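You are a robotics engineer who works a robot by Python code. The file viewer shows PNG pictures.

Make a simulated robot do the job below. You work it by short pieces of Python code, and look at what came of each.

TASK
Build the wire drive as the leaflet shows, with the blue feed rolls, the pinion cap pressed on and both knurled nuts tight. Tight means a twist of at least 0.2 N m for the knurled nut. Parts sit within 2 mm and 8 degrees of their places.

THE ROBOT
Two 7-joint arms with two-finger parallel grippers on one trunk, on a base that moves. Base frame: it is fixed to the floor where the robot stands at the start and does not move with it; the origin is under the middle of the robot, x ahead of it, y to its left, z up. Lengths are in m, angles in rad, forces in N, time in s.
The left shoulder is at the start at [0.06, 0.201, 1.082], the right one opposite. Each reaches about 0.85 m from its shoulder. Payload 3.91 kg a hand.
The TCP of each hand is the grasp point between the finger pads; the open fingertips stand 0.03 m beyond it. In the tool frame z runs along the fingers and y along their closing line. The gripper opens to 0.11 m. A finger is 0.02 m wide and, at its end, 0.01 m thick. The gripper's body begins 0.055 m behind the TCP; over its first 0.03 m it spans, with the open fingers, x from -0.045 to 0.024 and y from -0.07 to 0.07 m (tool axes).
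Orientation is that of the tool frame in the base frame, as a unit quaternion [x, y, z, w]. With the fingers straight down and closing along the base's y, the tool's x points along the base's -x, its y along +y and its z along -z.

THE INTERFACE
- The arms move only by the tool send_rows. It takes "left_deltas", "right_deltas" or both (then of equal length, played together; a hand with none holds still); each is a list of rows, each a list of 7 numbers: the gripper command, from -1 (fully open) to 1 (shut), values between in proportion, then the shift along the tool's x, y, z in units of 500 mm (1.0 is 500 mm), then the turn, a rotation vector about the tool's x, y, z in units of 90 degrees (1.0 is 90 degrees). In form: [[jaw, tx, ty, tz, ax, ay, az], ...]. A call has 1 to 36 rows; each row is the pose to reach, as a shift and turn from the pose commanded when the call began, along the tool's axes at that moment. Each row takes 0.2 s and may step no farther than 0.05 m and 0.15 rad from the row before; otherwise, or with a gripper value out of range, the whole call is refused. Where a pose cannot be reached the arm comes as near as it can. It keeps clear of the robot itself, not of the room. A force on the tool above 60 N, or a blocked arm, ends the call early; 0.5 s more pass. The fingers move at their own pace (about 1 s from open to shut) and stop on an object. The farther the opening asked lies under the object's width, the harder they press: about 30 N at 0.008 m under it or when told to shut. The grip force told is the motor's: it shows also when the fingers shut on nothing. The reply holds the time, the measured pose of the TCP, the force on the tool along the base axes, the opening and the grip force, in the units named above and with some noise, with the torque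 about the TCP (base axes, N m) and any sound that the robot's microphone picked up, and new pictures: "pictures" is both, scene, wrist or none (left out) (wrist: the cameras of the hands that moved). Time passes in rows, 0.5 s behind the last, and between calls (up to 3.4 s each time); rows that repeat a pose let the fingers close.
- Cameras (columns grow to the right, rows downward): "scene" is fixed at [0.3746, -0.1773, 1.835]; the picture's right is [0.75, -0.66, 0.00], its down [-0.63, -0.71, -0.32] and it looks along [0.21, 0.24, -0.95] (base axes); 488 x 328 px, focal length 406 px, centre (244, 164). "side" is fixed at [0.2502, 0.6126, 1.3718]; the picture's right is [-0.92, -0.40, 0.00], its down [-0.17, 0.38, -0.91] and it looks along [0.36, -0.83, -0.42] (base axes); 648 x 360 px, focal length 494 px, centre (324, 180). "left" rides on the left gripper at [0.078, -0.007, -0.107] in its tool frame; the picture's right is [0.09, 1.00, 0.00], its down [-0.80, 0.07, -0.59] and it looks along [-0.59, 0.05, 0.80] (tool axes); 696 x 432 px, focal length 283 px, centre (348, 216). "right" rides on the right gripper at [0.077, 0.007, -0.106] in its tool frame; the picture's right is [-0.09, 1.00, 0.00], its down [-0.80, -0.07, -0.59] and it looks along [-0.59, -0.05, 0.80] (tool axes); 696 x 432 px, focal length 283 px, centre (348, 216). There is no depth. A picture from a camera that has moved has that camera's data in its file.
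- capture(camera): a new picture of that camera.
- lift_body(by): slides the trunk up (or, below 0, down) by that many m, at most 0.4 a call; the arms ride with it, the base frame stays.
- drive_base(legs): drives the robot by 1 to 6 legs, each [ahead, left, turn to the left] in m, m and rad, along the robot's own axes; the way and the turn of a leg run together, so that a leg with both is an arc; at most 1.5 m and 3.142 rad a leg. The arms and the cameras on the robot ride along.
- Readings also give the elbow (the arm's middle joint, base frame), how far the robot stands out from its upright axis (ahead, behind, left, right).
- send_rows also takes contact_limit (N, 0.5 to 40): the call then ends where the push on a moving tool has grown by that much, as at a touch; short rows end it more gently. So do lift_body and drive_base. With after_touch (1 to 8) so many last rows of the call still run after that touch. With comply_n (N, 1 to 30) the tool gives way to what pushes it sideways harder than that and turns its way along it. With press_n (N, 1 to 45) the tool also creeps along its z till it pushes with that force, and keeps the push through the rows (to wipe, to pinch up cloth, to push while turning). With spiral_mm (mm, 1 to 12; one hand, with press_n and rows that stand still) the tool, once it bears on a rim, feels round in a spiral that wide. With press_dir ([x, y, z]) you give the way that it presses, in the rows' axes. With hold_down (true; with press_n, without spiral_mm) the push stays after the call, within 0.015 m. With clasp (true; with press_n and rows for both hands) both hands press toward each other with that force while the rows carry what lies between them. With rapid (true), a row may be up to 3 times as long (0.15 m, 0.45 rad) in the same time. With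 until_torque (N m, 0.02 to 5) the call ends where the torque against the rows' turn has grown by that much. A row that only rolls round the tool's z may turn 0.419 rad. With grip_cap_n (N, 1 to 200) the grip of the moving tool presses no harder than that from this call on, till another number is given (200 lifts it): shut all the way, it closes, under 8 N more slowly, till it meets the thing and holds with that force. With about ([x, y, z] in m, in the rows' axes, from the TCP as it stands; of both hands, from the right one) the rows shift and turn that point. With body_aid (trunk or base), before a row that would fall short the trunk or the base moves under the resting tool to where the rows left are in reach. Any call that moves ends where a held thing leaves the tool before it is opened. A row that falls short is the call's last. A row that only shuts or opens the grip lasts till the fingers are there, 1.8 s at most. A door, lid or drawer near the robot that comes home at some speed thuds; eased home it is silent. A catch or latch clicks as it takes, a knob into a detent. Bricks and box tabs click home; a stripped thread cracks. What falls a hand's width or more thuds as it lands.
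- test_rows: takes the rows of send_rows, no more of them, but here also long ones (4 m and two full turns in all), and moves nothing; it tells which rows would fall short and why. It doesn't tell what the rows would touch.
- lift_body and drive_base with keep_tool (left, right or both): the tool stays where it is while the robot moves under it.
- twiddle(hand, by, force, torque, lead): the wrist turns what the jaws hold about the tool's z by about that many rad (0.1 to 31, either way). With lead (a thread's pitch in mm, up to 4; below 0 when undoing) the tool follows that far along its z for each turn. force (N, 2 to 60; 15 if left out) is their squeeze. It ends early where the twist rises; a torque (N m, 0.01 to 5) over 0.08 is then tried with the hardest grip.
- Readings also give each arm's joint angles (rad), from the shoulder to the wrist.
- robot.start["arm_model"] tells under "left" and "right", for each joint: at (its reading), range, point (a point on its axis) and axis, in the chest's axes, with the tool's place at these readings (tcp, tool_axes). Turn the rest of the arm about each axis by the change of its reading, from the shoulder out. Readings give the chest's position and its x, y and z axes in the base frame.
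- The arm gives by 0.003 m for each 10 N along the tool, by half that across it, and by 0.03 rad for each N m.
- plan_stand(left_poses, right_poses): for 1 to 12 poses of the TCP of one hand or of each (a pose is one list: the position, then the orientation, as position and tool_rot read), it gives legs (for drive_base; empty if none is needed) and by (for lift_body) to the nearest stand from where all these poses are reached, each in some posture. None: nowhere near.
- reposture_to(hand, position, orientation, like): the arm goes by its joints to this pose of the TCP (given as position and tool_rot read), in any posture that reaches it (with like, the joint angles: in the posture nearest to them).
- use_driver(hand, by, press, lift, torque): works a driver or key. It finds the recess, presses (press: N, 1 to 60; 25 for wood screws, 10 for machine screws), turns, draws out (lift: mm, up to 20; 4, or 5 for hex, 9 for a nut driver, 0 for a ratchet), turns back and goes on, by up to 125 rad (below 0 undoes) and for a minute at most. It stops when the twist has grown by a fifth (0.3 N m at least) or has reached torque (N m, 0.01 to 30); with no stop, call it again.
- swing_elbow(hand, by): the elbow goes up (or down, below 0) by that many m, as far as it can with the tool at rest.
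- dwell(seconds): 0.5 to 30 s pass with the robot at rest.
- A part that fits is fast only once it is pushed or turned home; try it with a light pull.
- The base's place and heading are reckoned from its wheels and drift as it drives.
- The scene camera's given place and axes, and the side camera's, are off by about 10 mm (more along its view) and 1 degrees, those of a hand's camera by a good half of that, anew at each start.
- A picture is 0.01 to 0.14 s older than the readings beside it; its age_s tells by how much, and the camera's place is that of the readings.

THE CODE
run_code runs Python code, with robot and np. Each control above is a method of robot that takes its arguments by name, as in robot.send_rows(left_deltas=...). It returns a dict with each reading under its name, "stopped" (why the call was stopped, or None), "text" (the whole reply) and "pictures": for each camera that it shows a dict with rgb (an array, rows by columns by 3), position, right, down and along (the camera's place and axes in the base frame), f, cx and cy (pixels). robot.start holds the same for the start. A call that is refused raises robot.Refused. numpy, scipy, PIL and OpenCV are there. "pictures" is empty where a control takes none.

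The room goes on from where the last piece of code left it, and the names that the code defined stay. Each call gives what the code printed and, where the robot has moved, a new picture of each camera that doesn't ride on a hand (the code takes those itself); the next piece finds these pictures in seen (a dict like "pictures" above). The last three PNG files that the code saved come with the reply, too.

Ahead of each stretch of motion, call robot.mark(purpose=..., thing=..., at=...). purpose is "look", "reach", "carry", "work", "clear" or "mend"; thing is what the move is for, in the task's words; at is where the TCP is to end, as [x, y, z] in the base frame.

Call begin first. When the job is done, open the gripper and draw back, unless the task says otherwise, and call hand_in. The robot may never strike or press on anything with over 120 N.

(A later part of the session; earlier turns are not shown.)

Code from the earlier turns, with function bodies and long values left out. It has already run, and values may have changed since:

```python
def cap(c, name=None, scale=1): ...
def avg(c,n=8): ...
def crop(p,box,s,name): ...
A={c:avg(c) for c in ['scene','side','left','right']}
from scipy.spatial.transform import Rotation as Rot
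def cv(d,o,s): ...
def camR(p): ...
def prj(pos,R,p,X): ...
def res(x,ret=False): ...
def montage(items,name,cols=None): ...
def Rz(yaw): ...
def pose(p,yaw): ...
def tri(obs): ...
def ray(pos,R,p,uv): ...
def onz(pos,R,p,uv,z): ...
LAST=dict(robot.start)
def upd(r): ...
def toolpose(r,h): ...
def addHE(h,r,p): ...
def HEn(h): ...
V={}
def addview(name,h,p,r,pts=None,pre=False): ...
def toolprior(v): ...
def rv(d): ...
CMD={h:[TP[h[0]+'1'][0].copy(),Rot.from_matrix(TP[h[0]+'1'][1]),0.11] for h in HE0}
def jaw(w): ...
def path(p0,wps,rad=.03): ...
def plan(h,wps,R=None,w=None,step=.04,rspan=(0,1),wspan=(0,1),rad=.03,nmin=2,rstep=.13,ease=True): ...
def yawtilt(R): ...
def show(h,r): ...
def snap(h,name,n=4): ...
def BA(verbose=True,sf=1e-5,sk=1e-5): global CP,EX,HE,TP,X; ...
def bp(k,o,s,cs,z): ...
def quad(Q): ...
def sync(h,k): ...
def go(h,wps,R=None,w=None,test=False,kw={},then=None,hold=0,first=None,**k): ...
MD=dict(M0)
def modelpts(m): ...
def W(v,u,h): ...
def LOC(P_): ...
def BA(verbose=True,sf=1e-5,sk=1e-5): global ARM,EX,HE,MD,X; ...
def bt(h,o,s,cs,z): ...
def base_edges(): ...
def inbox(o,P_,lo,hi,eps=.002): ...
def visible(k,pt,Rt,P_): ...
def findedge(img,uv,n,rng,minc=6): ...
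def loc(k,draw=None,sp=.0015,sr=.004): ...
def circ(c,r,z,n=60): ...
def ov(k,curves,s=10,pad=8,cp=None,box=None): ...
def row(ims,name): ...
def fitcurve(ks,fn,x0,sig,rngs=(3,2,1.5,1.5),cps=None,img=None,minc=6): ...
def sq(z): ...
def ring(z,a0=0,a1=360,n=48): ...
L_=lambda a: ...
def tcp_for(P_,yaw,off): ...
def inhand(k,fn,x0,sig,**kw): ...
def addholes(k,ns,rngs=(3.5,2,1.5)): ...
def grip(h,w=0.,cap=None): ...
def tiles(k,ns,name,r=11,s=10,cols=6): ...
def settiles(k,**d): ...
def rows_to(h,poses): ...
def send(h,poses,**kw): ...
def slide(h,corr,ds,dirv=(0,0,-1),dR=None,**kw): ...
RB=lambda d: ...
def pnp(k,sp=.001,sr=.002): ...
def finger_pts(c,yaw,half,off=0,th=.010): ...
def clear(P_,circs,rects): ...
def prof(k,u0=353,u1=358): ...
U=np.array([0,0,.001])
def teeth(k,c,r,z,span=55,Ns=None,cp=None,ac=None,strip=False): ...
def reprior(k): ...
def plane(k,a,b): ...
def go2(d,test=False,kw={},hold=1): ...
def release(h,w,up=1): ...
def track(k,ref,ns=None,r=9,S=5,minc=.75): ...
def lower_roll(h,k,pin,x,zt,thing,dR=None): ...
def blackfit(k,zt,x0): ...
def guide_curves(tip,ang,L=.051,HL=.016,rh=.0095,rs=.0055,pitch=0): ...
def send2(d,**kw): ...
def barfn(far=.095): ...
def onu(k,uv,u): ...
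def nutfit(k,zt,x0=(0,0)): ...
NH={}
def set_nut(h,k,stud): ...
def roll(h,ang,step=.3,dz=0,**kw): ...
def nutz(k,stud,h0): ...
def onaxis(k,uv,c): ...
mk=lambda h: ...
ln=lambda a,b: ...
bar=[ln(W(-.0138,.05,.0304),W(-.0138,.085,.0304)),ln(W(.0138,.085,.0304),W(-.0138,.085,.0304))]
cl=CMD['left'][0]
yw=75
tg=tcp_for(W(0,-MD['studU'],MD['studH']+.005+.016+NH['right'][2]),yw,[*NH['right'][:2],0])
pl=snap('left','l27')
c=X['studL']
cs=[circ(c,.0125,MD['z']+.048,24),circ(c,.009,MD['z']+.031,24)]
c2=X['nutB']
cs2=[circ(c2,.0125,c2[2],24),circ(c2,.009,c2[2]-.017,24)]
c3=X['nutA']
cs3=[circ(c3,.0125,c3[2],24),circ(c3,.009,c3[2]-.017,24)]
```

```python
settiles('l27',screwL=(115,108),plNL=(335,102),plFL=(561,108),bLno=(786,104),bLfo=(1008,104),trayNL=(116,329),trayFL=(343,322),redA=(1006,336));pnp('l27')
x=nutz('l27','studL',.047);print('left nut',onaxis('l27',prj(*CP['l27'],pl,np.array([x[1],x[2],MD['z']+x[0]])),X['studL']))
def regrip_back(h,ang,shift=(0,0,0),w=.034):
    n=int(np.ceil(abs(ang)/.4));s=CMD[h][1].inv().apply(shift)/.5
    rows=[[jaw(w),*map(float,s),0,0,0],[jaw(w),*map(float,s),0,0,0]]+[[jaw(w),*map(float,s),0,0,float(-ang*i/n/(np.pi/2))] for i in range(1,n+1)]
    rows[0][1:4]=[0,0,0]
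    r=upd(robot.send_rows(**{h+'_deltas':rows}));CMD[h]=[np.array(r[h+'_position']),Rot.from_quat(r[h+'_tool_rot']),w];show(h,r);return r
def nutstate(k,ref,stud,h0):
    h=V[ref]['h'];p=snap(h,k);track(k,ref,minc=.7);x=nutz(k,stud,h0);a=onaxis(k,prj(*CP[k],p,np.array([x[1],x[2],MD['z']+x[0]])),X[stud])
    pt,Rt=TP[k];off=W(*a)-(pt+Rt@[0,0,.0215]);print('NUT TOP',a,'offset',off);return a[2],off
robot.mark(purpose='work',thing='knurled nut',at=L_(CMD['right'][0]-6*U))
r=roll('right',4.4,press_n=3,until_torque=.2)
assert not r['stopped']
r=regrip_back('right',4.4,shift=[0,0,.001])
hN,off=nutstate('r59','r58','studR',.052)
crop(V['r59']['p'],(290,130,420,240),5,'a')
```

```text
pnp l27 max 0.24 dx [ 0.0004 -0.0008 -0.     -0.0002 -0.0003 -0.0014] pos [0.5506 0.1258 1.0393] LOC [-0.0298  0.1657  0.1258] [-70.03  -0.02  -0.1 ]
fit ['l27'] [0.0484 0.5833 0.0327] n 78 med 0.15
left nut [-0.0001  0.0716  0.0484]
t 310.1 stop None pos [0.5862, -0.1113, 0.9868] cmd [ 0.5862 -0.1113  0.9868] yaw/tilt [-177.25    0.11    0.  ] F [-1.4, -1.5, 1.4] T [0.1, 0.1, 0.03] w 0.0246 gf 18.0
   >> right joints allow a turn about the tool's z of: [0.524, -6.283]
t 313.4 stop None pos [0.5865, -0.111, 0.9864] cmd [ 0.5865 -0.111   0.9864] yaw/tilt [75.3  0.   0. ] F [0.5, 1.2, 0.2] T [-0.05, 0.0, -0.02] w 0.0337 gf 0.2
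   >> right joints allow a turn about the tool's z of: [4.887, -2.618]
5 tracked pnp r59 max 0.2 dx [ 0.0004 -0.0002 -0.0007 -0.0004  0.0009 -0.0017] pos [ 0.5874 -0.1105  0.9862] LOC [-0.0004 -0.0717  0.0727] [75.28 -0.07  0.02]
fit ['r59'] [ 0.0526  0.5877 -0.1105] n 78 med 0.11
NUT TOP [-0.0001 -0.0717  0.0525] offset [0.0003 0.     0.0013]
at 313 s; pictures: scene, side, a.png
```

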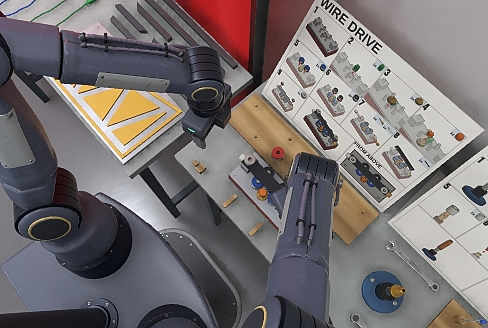

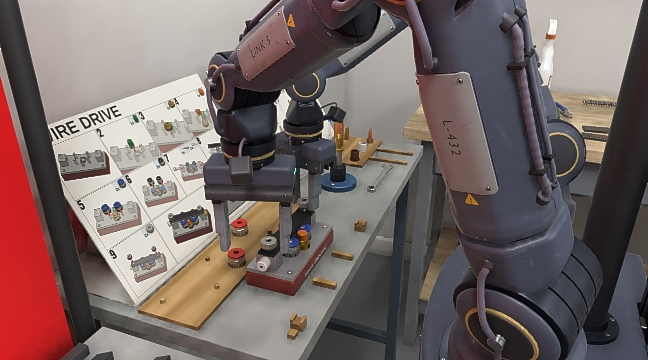

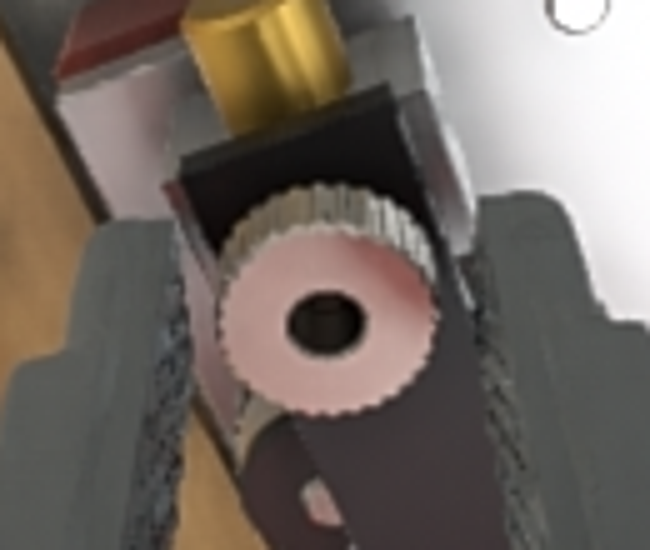

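```python
tot=4.4
for i in range(8):
    c,R,_=CMD['right'];r=send('right',[(c+np.clip(off,-.0007,.0007)*[.8,.8,0],R,0)],grip_cap_n=20) if False else grip('right',0,20)
    y0=yawtilt(Rot.from_quat(r['right_tool_rot']))[0]
    r=roll('right',4.4,step=.3 if hN>.0497 else .16,dz=.0009,until_torque=.25)
    a=np.radians((y0-yawtilt(CMD['right'][1])[0]+20)%360-20);tot+=a;print('total',tot)
    if r['stopped'] or abs(r['right_torque'][2])>.15 or np.linalg.norm(r['right_force'])>15: break
    r=regrip_back('right',4.4)
    hN,off=nutstate('r6%d'%i,'r58','studR',hN-.0009)
    if np.abs(off[:2]).max()>.002 or abs(off[2])>.004: break
```

```text
887, -2.618]
5 tracked pnp r60 max 0.26 dx [ 0.0005 -0.0009 -0.001  -0.0007  0.0005  0.0003] pos [ 0.5875 -0.111   0.9857] LOC [-0.0003 -0.0722  0.0723] [74.92 -0.07  0.2 ]
fit ['r60'] [ 0.0519  0.5878 -0.1106] n 78 med 0.13
NUT TOP [ 0.     -0.0717  0.0517] offset [0.0003 0.0004 0.0009]
t 322.5 stop None pos [0.587, -0.1104, 0.9872] cmd [ 0.5868 -0.1104  0.9869] yaw/tilt [75.14  0.07 -0.09] F [0.6, -1.0, 2.5] T [-0.05, -0.05, 0.04] w 0.025 gf 17.2
   >> left_mean force: [-0.09, 0.02, -0.09]
   >> right_mean force: [0.04, -0.37, 0.8]
   >> right joints allow a turn about the tool's z of: [4.887, -2.618]
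t 326.1 stop None pos [0.5872, -0.1109, 0.9848] cmd [ 0.5872 -0.1109  0.9848] yaw/tilt [-177.48    0.11    0.23] F [0.0, -1.3, 1.2] T [0.01, -0.08, 0.04] w 0.025 gf 17.6
   >> right joints allow a turn about the tool's z of: [0.524, -6.283]
total 13.215658051823361
t 329.4 stop None pos [0.5871, -0.1111, 0.9845] cmd [ 0.5871 -0.1111  0.9845] yaw/tilt [75.46  0.    0.  ] F [-0.8, 0.1, 0.5] T [0.03, 0.02, -0.02] w 0.0339 gf 0.1
   >> right joints allow a turn about the tool's z of: [4.887, -2.618]
5 tracked pnp r61 max 0.16 dx [-0.0002  0.0004 -0.     -0.0001  0.0005 -0.0011] pos [ 0.5877 -0.1111  0.9849] LOC [-0.0001 -0.0722  0.0714] [75.35 -0.07 -0.  ]
fit ['r61'] [ 0.0508  0.5877 -0.1105] n 78 med 0.14
NUT TOP [-0.0001 -0.0717  0.0508] offset [0.     0.0006 0.0008]
t 330.3 stop None pos [0.5871, -0.1111, 0.9849] cmd [ 0.5871 -0.1111  0.9845] yaw/tilt [75.05 -0.18 -0.14] F [0.5, -1.1, 2.1] T [-0.03, 0.0, -0.02] w 0.025 gf 17.5
   >> left_mean force: [0.01, 0.15, -0.08]
   >> right_mean force: [0.09, -0.32, 1.04]
   >> right joints allow a turn about the tool's z of: [4.887, -2.618]
t 333.8 stop None pos [0.5883, -0.1104, 0.9843] cmd [ 0.5883 -0.1104  0.9843] yaw/tilt [-177.25    0.23    0.12] F [1.9, -0.9, 1.4] T [0.08, -0.04, -0.01] w 0.0249 gf 17.4
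   >> right joints allow a turn about the tool's z of: [0.524, -6.283]
total 17.619123754605056
t 337.4 stop None pos [0.5885, -0.1105, 0.9842] cmd [ 0.5885 -0.1105  0.9842] yaw/tilt [75.05 -0.02 -0.16] F [0.7, 0.2, -0.2] T [-0.01, 0.02, 0.0] w 0.0338 gf 0.0
   >> right joints allow a turn about the tool's z of: [4.887, -2.618]
5 tracked pnp r62 max 0.17 dx [-0.     -0.0004 -0.0001 -0.0002  0.0004 -0.0009] pos [ 0.5881 -0.1111  0.9845] LOC [ 0.0003 -0.0722  0.071 ] [74.97 -0.03 -0.17]
fit ['r62'] [ 0.0504  0.5878 -0.1106] n 78 med 0.13
NUT TOP [ 0.0001 -0.0717  0.0502] offset [-0.0002  0.0006  0.0007]
t 338.5 stop None pos [0.5877, -0.1109, 0.984] cmd [ 0.5885 -0.1105  0.9842] yaw/tilt [75.05 -0.11 -0.23] F [-1.2, 1.4, 1.0] T [-0.01, -0.06, 0.01] w 0.025 gf 17.5
   >> left_mean force: [-0.01, 0.07, 0.27]
   >> right_mean force: [-0.48, 0.73, 0.02]
   >> right joints allow a turn about the tool's z of: [4.887, -2.618]
t 341.9 stop None pos [0.5862, -0.1113, 0.9839] cmd [ 0.5862 -0.1113  0.9839] yaw/tilt [-177.25   -0.11   -0.  ] F [0.6, -2.0, 0.5] T [0.02, -0.04, 0.0] w 0.025 gf 17.3
   >> right joints allow a turn about the tool's z of: [0.524, -6.283]
total 22.02258945738675
t 345.2 stop None pos [0.588, -0.1126, 0.9826] cmd [ 0.588  -0.1126  0.9826] yaw/tilt [75.21 -0.16  0.02] F [1.1, -0.1, 0.1] T [-0.01, 0.02, 0.02] w 0.0343 gf 0.1
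   >> right joints allow a turn about the tool's z of: [4.887, -2.618]
5 tracked pnp r63 max 0.17 dx [-0.0003  0.     -0.0003 -0.0004  0.0006 -0.0006] pos [ 0.588  -0.1116  0.9824] LOC [ 0.0002 -0.0727  0.0689] [75.14 -0.09  0.02]
fit ['r63'] [ 0.0492  0.5877 -0.1105] n 78 med 0.09
NUT TOP [-0.0001 -0.0716  0.0492] offset [-0.0003  0.0011  0.0019]
t 346.2 stop None pos [0.5871, -0.1104, 0.9836] cmd [ 0.588  -0.1126  0.9826] yaw/tilt [74.89 -0.23  0.11] F [-0.4, 1.6, -0.1] T [0.0, -0.04, 0.06] w 0.0245 gf 18.0
   >> left_mean force: [-0.22, -0.21, 0.08]
   >> right_mean force: [0.0, 0.61, -0.14]
   >> right joints allow a turn about the tool's z of: [4.887, -2.618]
t 352.9 stop None pos [0.5866, -0.1105, 0.9832] cmd [ 0.5866 -0.1105  0.9832] yaw/tilt [-176.91   -0.11   -0.12] F [0.6, -2.4, -1.3] T [-0.03, -0.01, 0.09] w 0.0245 gf 16.7
   >> right joints allow a turn about the tool's z of: [0.524, -6.283]
total 26.417328513908473
t 356.3 stop None pos [0.5865, -0.1129, 0.9842] cmd [ 0.5865 -0.1129  0.9842] yaw/tilt [75.05 -0.07  0.09] F [-0.1, -0.4, 0.2] T [0.0, -0.01, 0.02] w 0.0336 gf 0.1
   >> right joints allow a turn about the tool's z of: [4.887, -2.618]
5 tracked pnp r64 max 0.19 dx [ 0.0001 -0.0001 -0.001  -0.0004  0.0004 -0.    ] pos [ 0.5877 -0.1121  0.9826] LOC [-0.0002 -0.0733  0.0691] [74.99 -0.09  0.02]
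fit ['r64'] [ 0.0485  0.5877 -0.1105] n 78 med 0.14
NUT TOP [-0.0001 -0.0717  0.0485] offset [0.0001 0.0016 0.0009]
t 357.4 stop None pos [0.5867, -0.1108, 0.9812] cmd [ 0.5865 -0.1129  0.9842] yaw/tilt [75.05 -0.23  0.11] F [-1.2, 1.7, -0.1] T [0.03, -0.04, -0.02] w 0.0251 gf 17.3
   >> left_mean force: [0.08, -0.11, 0.11]
   >> right_mean force: [-0.71, 0.49, -0.07]
   >> right joints allow a turn about the tool's z of: [4.887, -2.618]
t 366.5 stop None pos [0.5868, -0.1107, 0.9808] cmd [ 0.5868 -0.1107  0.9808] yaw/tilt [-177.14   -0.23   -0.12] F [-0.1, -1.9, 1.6] T [-0.1, 0.0, 0.08] w 0.0244 gf 16.2
   >> right joints allow a turn about the tool's z of: [0.524, -6.283]
total 30.81887435451297
t 370.0 stop None pos [0.5869, -0.1118, 0.9811] cmd [ 0.5869 -0.1118  0.9811] yaw/tilt [75.3  -0.07  0.09] F [0.5, -0.4, -0.5] T [-0.01, 0.01, 0.0] w 0.0335 gf 0.0
   >> right joints allow a turn about the tool's z of: [4.887, -2.618]
5 tracked pnp r65 max 0.2 dx [ 0.0008 -0.0005 -0.0002 -0.0005  0.0003  0.0001] pos [ 0.5879 -0.1118  0.981 ] LOC [ 0.     -0.0729  0.0675] [75.3  -0.09  0.04]
fit ['r65'] [ 0.0485  0.5878 -0.1105] n 78 med 0.14
NUT TOP [-0.     -0.0717  0.0485] offset [-0.      0.0013  0.0025]
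t 371.0 stop None pos [0.5872, -0.1109, 0.9817] cmd [ 0.5869 -0.1118  0.9811] yaw/tilt [74.89 -0.32  0.04] F [-0.5, 1.2, 0.8] T [-0.01, -0.02, -0.03] w 0.0252 gf 16.8
   >> left_mean force: [0.01, 0.03, -0.01]
   >> right_mean force: [-0.57, 0.66, 0.33]
   >> right joints allow a turn about the tool's z of: [4.887, -2.618]
t 381.3 stop None pos [0.5883, -0.1106, 0.981] cmd [ 0.5883 -0.1106  0.981 ] yaw/tilt [-177.02    0.12   -0.11] F [1.0, -1.6, -0.2] T [-0.03, -0.01, 0.03] w 0.0248 gf 16.6
   >> right joints allow a turn about the tool's z of: [0.524, -6.283]
total 35.21553327321189
t 384.8 stop None pos [0.5879, -0.1107, 0.9807] cmd [ 0.5879 -0.1107  0.9807] yaw/tilt [75.14 -0.25 -0.05] F [0.0, -0.5, 0.1] T [-0.02, -0.01, 0.02] w 0.0337 gf 0.1
   >> right joints allow a turn about the tool's z of: [4.887, -2.618]
5 tracked pnp r66 max 0.16 dx [ 0.0002  0.     -0.001  -0.0002  0.0009 -0.001 ] pos [ 0.5878 -0.1109  0.9803] LOC [-0.     -0.0721  0.0668] [75.1  -0.21 -0.05]
fit ['r66'] [ 0.0492  0.5877 -0.1109] n 78 med 0.16
NUT TOP [ 0.     -0.0717  0.0486] offset [0.0001 0.0004 0.0033]
t 385.9 stop None pos [0.5882, -0.1106, 0.9805] cmd [ 0.5879 -0.1107  0.9807] yaw/tilt [75.14 -0.25 -0.05] F [-2.1, 1.7, 0.3] T [0.06, 0.02, 0.01] w 0.0248 gf 17.9
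   >> left_mean force: [-0.14, 0.29, 0.09]
   >> right_mean force: [-0.38, 0.35, -0.02]
   >> right joints allow a turn about the tool's z of: [4.887, -2.618]
t 395.5 stop None pos [0.587, -0.1116, 0.98] cmd [ 0.587  -0.1116  0.98  ] yaw/tilt [-177.14    0.11    0.12] F [-0.3, -2.2, 0.6] T [-0.04, 0.01, 0.01] w 0.0249 gf 16.7
   >> right joints allow a turn about the tool's z of: [0.524, -6.283]
total 39.61864991014318
t 398.9 stop None pos [0.5867, -0.1111, 0.9801] cmd [ 0.5867 -0.1111  0.9801] yaw/tilt [75.3  -0.14  0.18] F [0.5, 0.2, 0.3] T [0.0, -0.01, 0.01] w 0.0338 gf 0.1
   >> right joints allow a turn about the tool's z of: [4.887, -2.618]
5 tracked pnp r67 max 0.29 dx [ 0.0008 -0.0006 -0.0003 -0.0002  0.0005 -0.0011] pos [ 0.5879 -0.1118  0.9801] LOC [ 0.0001 -0.073   0.0666] [75.21 -0.21  0.09]
fit ['r67'] [ 0.0486  0.5878 -0.1105] n 78 med 0.14
NUT TOP [ 0.     -0.0717  0.0486] offset [-0.      0.0013  0.0035]
at 399 s; pictures: scene, side
```

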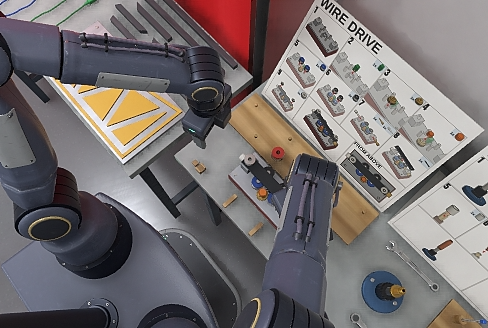

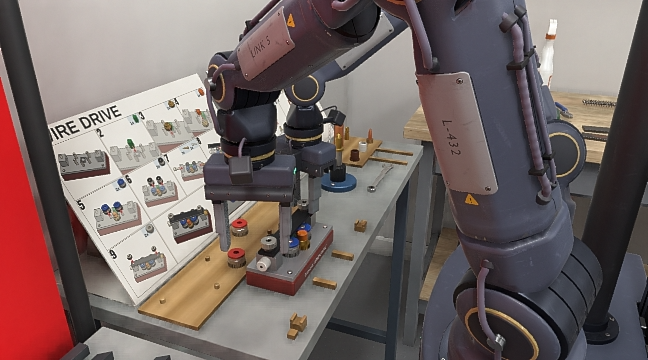

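```python
c,R,_=CMD['right'];c=c+[0,.0006,.001]
r=send('right',[(c,R,.03),(c,R,0)],grip_cap_n=200)
snap('right','r68')
r=roll('right',1.4,step=.05,until_torque=.33)
p=snap('right','r69')
montage([(V[k]['p'],(315,150,395,225),8) for k in ('r68','r69')],'a')
```

```text
t 399.6 stop None pos [0.5866, -0.1104, 0.9811] cmd [ 0.5867 -0.1105  0.9811] yaw/tilt [75.05 -0.07  0.09] F [0.4, 0.1, -0.5] T [-0.04, 0.02, 0.01] w 0.0248 gf 30.0
   >> right joints allow a turn about the tool's z of: [4.887, -2.618]
t 402.5 stop stopped in row 9 (right hand): the torque grew by the amount asked; the commanded pose is now the measured one pos [0.5866, -0.1104, 0.9814] cmd [ 0.5866 -0.1104  0.9814] yaw/tilt [53.85 -0.15 -0.21] F [1.8, -1.1, 0.4] T [0.05, -0.01, -0.04] w 0.0242 gf 29.7
   >> right joints allow a turn about the tool's z of: [4.538, -3.142]
   >> stopped in row 9 (right hand): the torque grew by the amount asked; the commanded pose is now the measured one
at 403 s; pictures: scene, side, a.png
```

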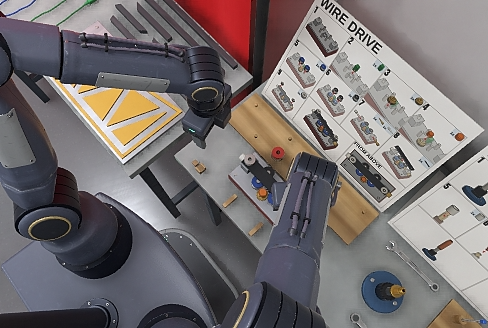

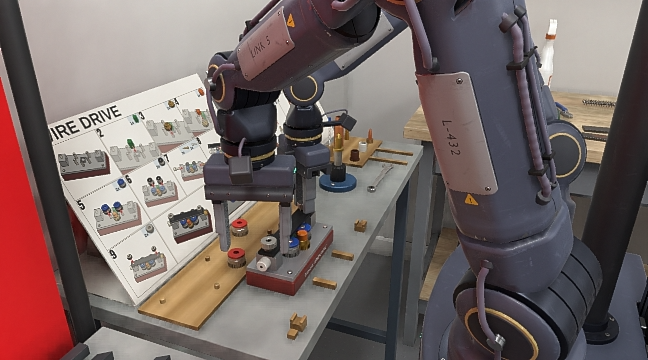

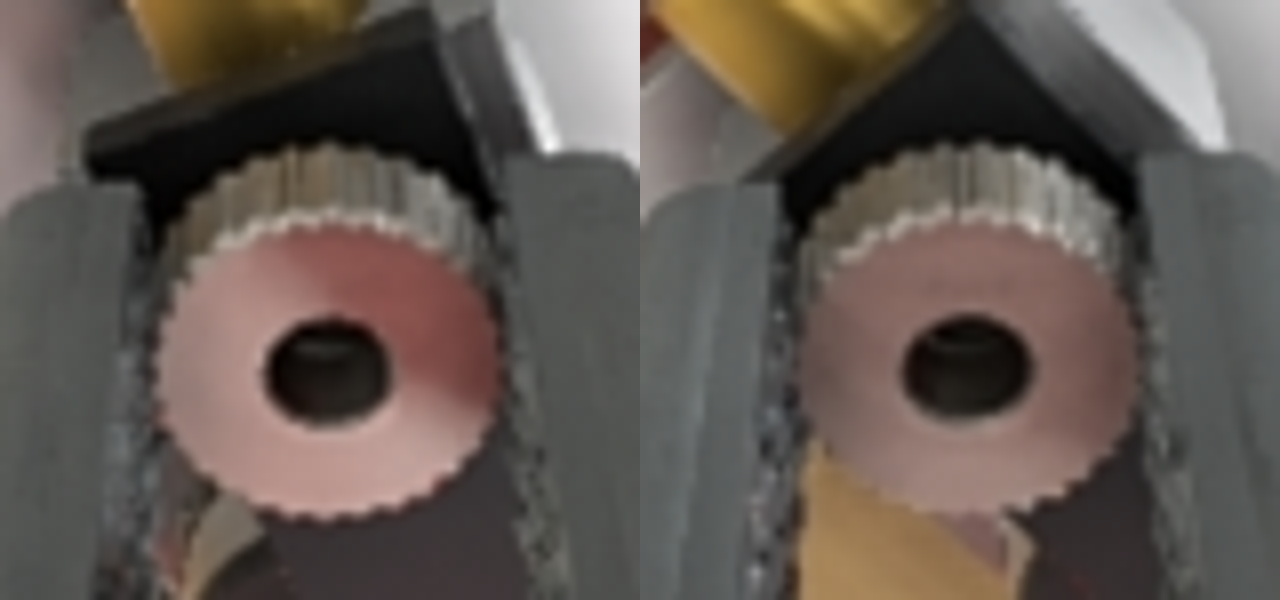

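```python
def twist(h,a):
    rows=[[1,0,0,0,0,0,float(a*f/(np.pi/2))] for f in (.5,1,1)]
    r=upd(robot.send_rows(**{h+'_deltas':rows}));print(r['clock'],r['stopped'],yawtilt(Rot.from_quat(r[h+'_tool_rot'])),'T',r[h+'_torque'],'w',r[h+'_width'],r[h+'_finger_force'],[l for l in r['text'].split('\n') if 'heard' in l]);return r
TW=0
for i in range(8):
    r=twist('right',.015);TW+=.015
    if r['right_torque'][2]>=.28: break
```

```text
403.2 None [53.49 -0.15 -0.21] T [0.0, -0.03, 0.35] w 0.0242 29.9 []
at 403 s; pictures: scene, side
```

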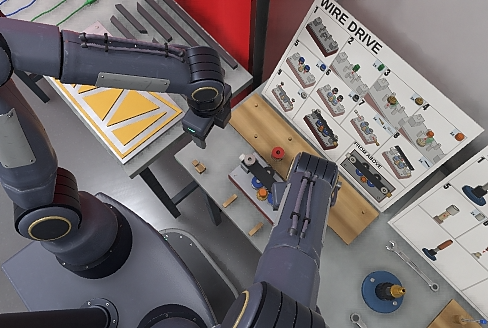

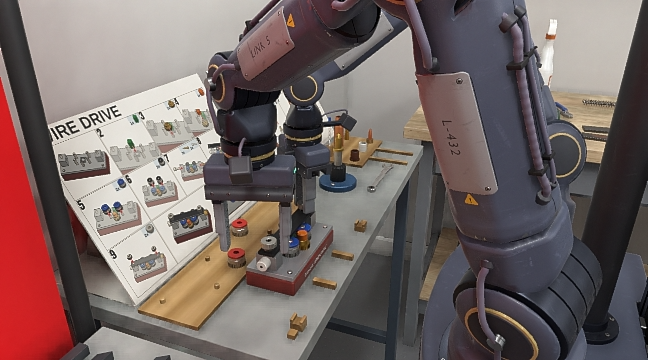

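```python
c,R,_=CMD['right'];tg=[.56,-.215,1.05]
robot.mark(purpose='clear',thing='knurled nut',at=tg)
r=release('right',.04,0);assert r['right_width']>.034
r=go('right',[[c[0],c[1],1.025],tg],w=.08,step=.028,wspan=(.2,1),rad=.02)
pr=snap('right','r70');pl=snap('left','l28');reprior('l28')
montage([(pr,(230,110,560,270),4),(pl,(130,110,460,270),4)],'a',1)
S_=avg('side',6);C_=avg('scene',6);montage([(S_,(215,185,350,300),6),(C_,(215,135,330,245),6)],'b')
montage([(A['scene'],(150,60,488,328),2),(C_,(150,60,488,328),2)],'c')
```

```text
t 404.2 stop None pos [0.587, -0.1096, 0.9815] cmd [ 0.5866 -0.1104  0.9814] yaw/tilt [52.98 -0.15 -0.2 ] F [0.4, 0.0, -0.7] T [-0.02, -0.01, -0.01] w 0.0404 gf 0.1
   >> left_mean force: [-0.13, 0.13, 0.06]
   >> right_mean force: [0.86, -0.17, -0.54]
   >> right joints allow a turn about the tool's z of: [4.538, -3.142]
t 406.4 stop None pos [0.5574, -0.2159, 1.0497] cmd [ 0.56  -0.215  1.05 ] yaw/tilt [52.82 -0.05  0.1 ] F [0.7, 0.3, 0.8] T [-0.01, -0.02, -0.02] w 0.0801 gf 0.1
   >> right joints allow a turn about the tool's z of: [4.887, -2.443]
at 406 s; pictures: scene, side, a.png, b.png, c.png
```

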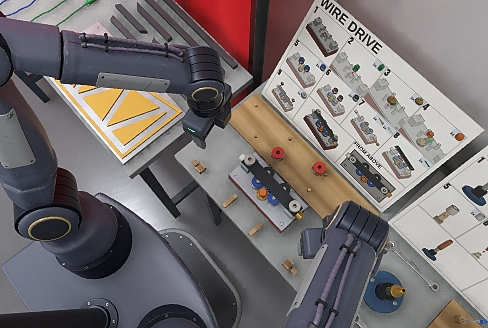

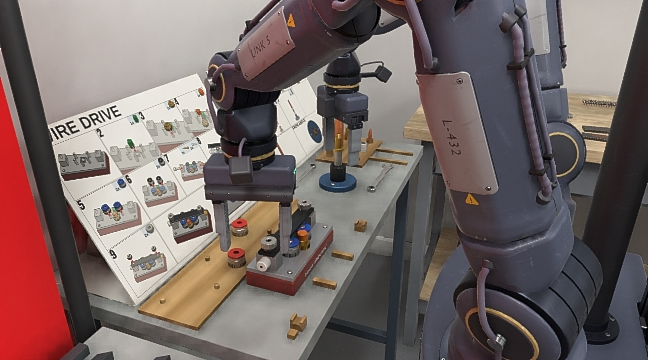

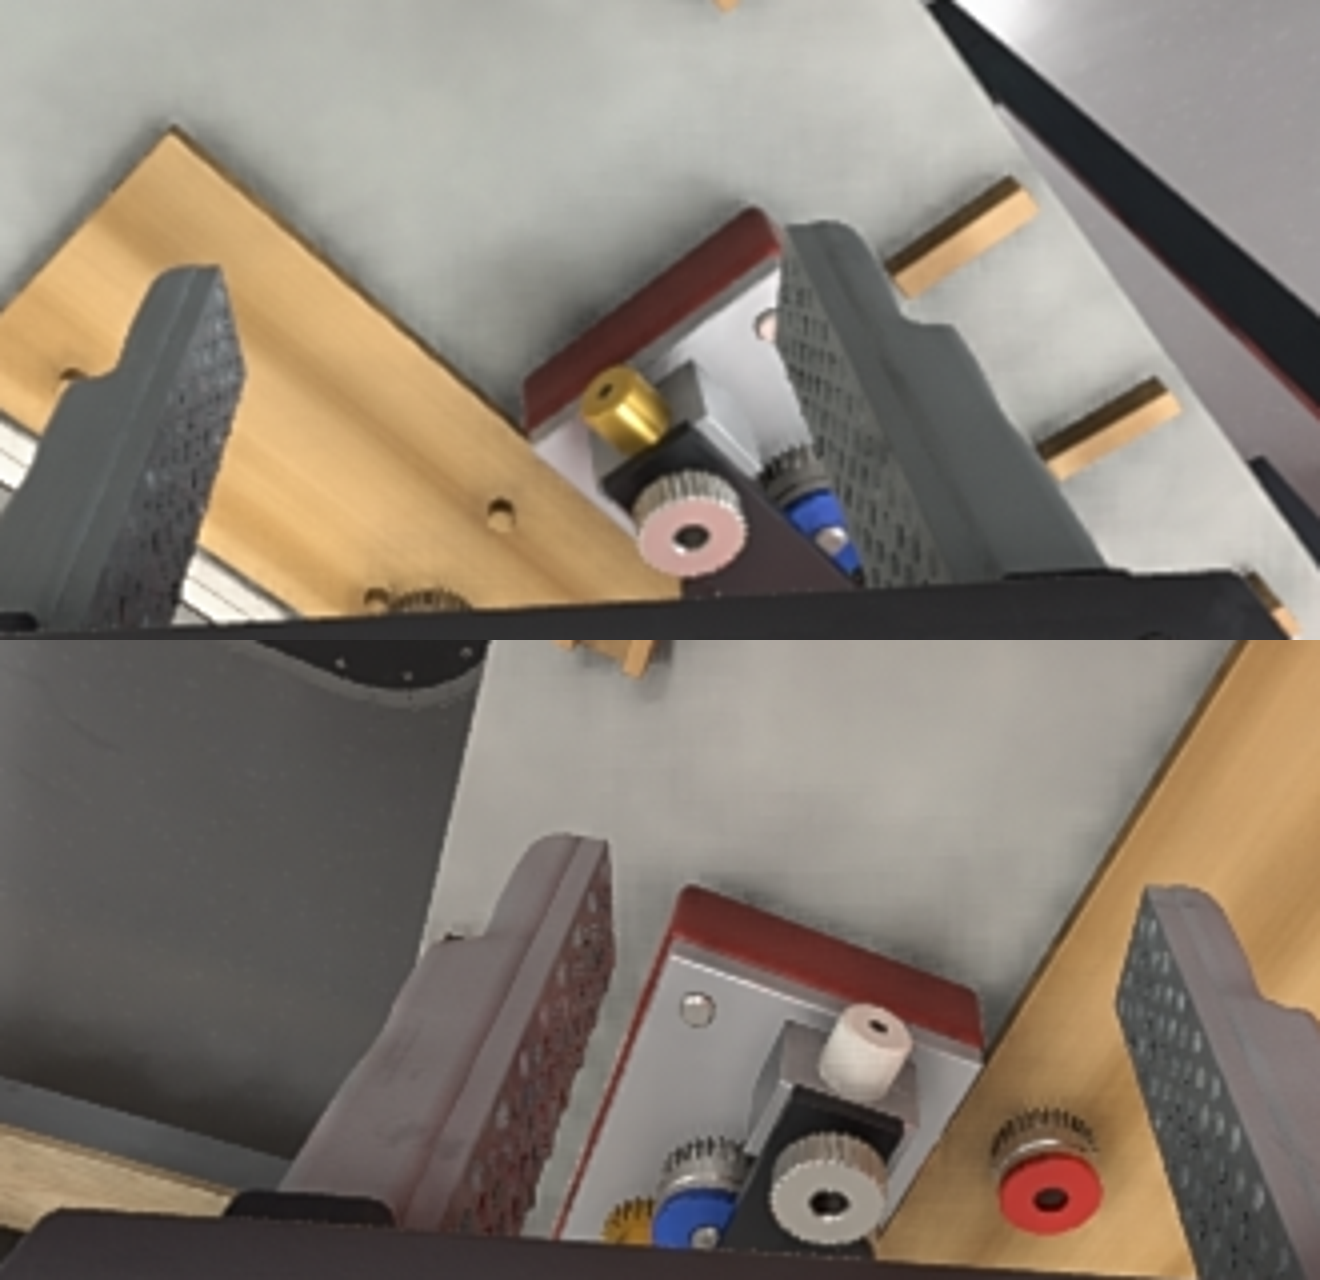

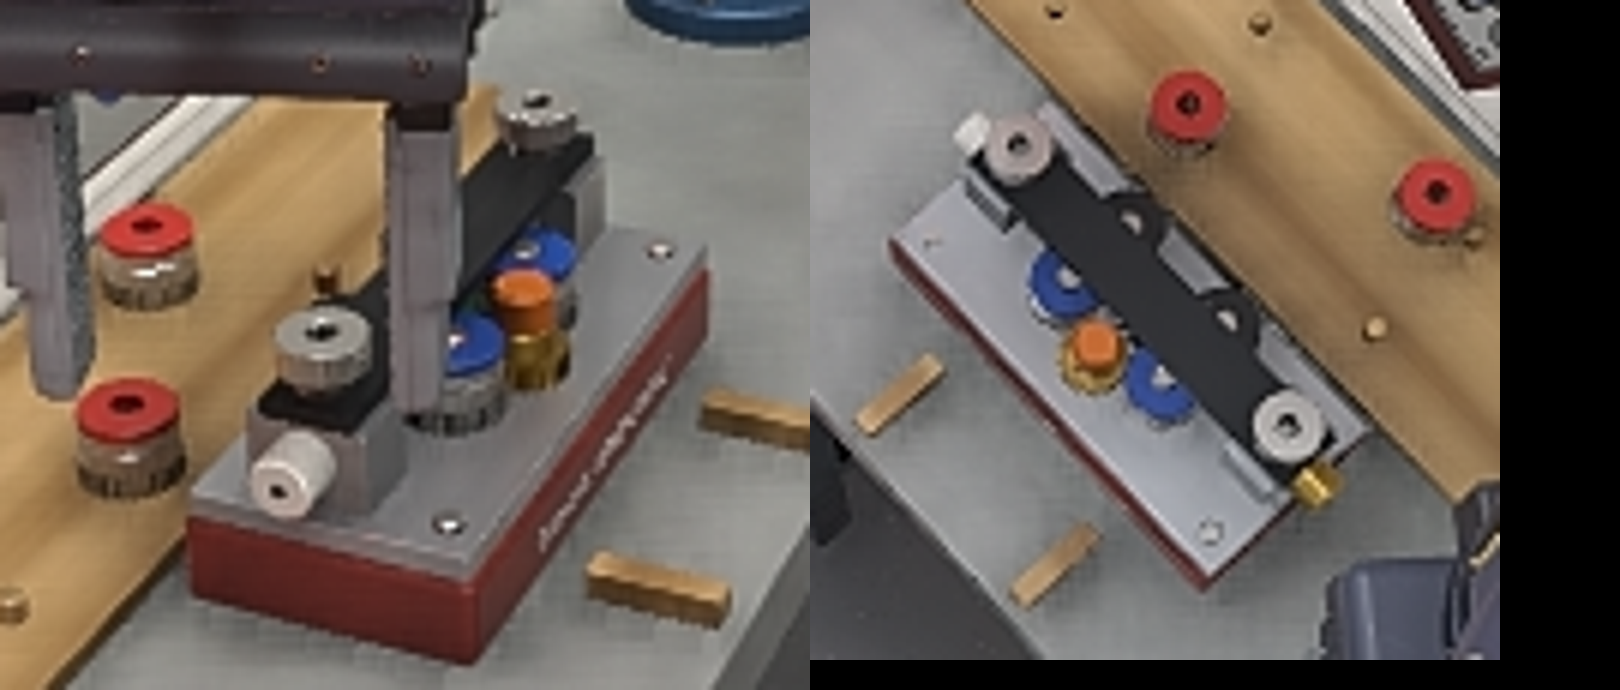

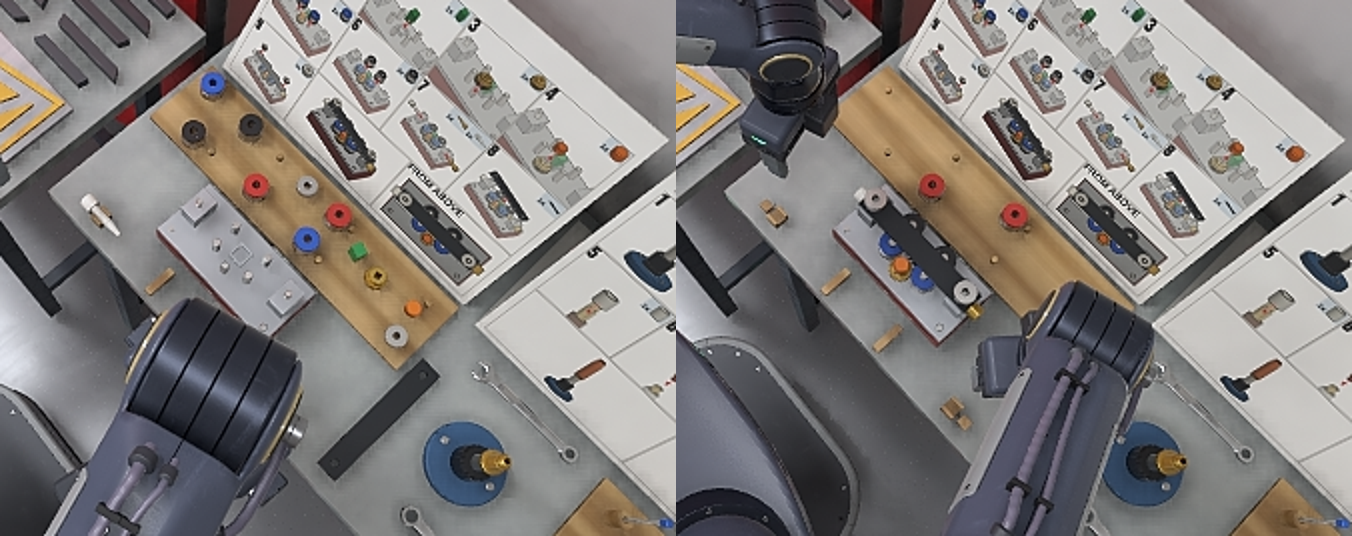

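```python
print({k:v for k,v in LAST.items() if 'heard' in k})
track('l28','l27');V['r70']['pts']=cv(dict(trayNR=(170,133),plFR=(531,443),pegC=(500,521),pinNR=(832,543)),(230,110),4);pnp('r70')
print(LOC(bp('l28',(130,110),4,[(878,386)],MD['z']+.0147)),LOC(bp('r70',(230,110),4,[(606,390)],MD['z']+.0147)))
for k,s in (('l28','studL'),('r70','studR')):
    x=nutz(k,s,.048);print(onaxis(k,prj(*CP[k],V[k]['p'],np.array([x[1],x[2],MD['z']+x[0]])),X[s]))
```

```text
{'heard': 'snap'}
7 tracked pnp l28 max 0.1 dx [ 0.0003 -0.0008 -0.     -0.0002 -0.0005 -0.0011] pos [0.5505 0.1256 1.0393] LOC [-0.0299  0.1655  0.1258] [-70.01  -0.01  -0.09]
pnp r70 max 1.42 dx [ 0.0005  0.0004 -0.0003  0.      0.0005 -0.001 ] pos [ 0.5583 -0.2152  1.0487] LOC [-0.0327 -0.1754  0.1353] [52.79 -0.04  0.1 ]
[[-0.0001  0.099   0.0147]] [[ 0.0002 -0.099   0.0147]]
fit ['l28'] [0.0484 0.5832 0.0327] n 78 med 0.18
[-0.0001  0.0716  0.0485]
fit ['r70'] [ 0.0487  0.5879 -0.1105] n 78 med 0.21
[ 0.0001 -0.0717  0.0487]
at 406 s; pictures: none, as the robot has not moved
```

Request:
hand_in()

```text
Handed in.
```

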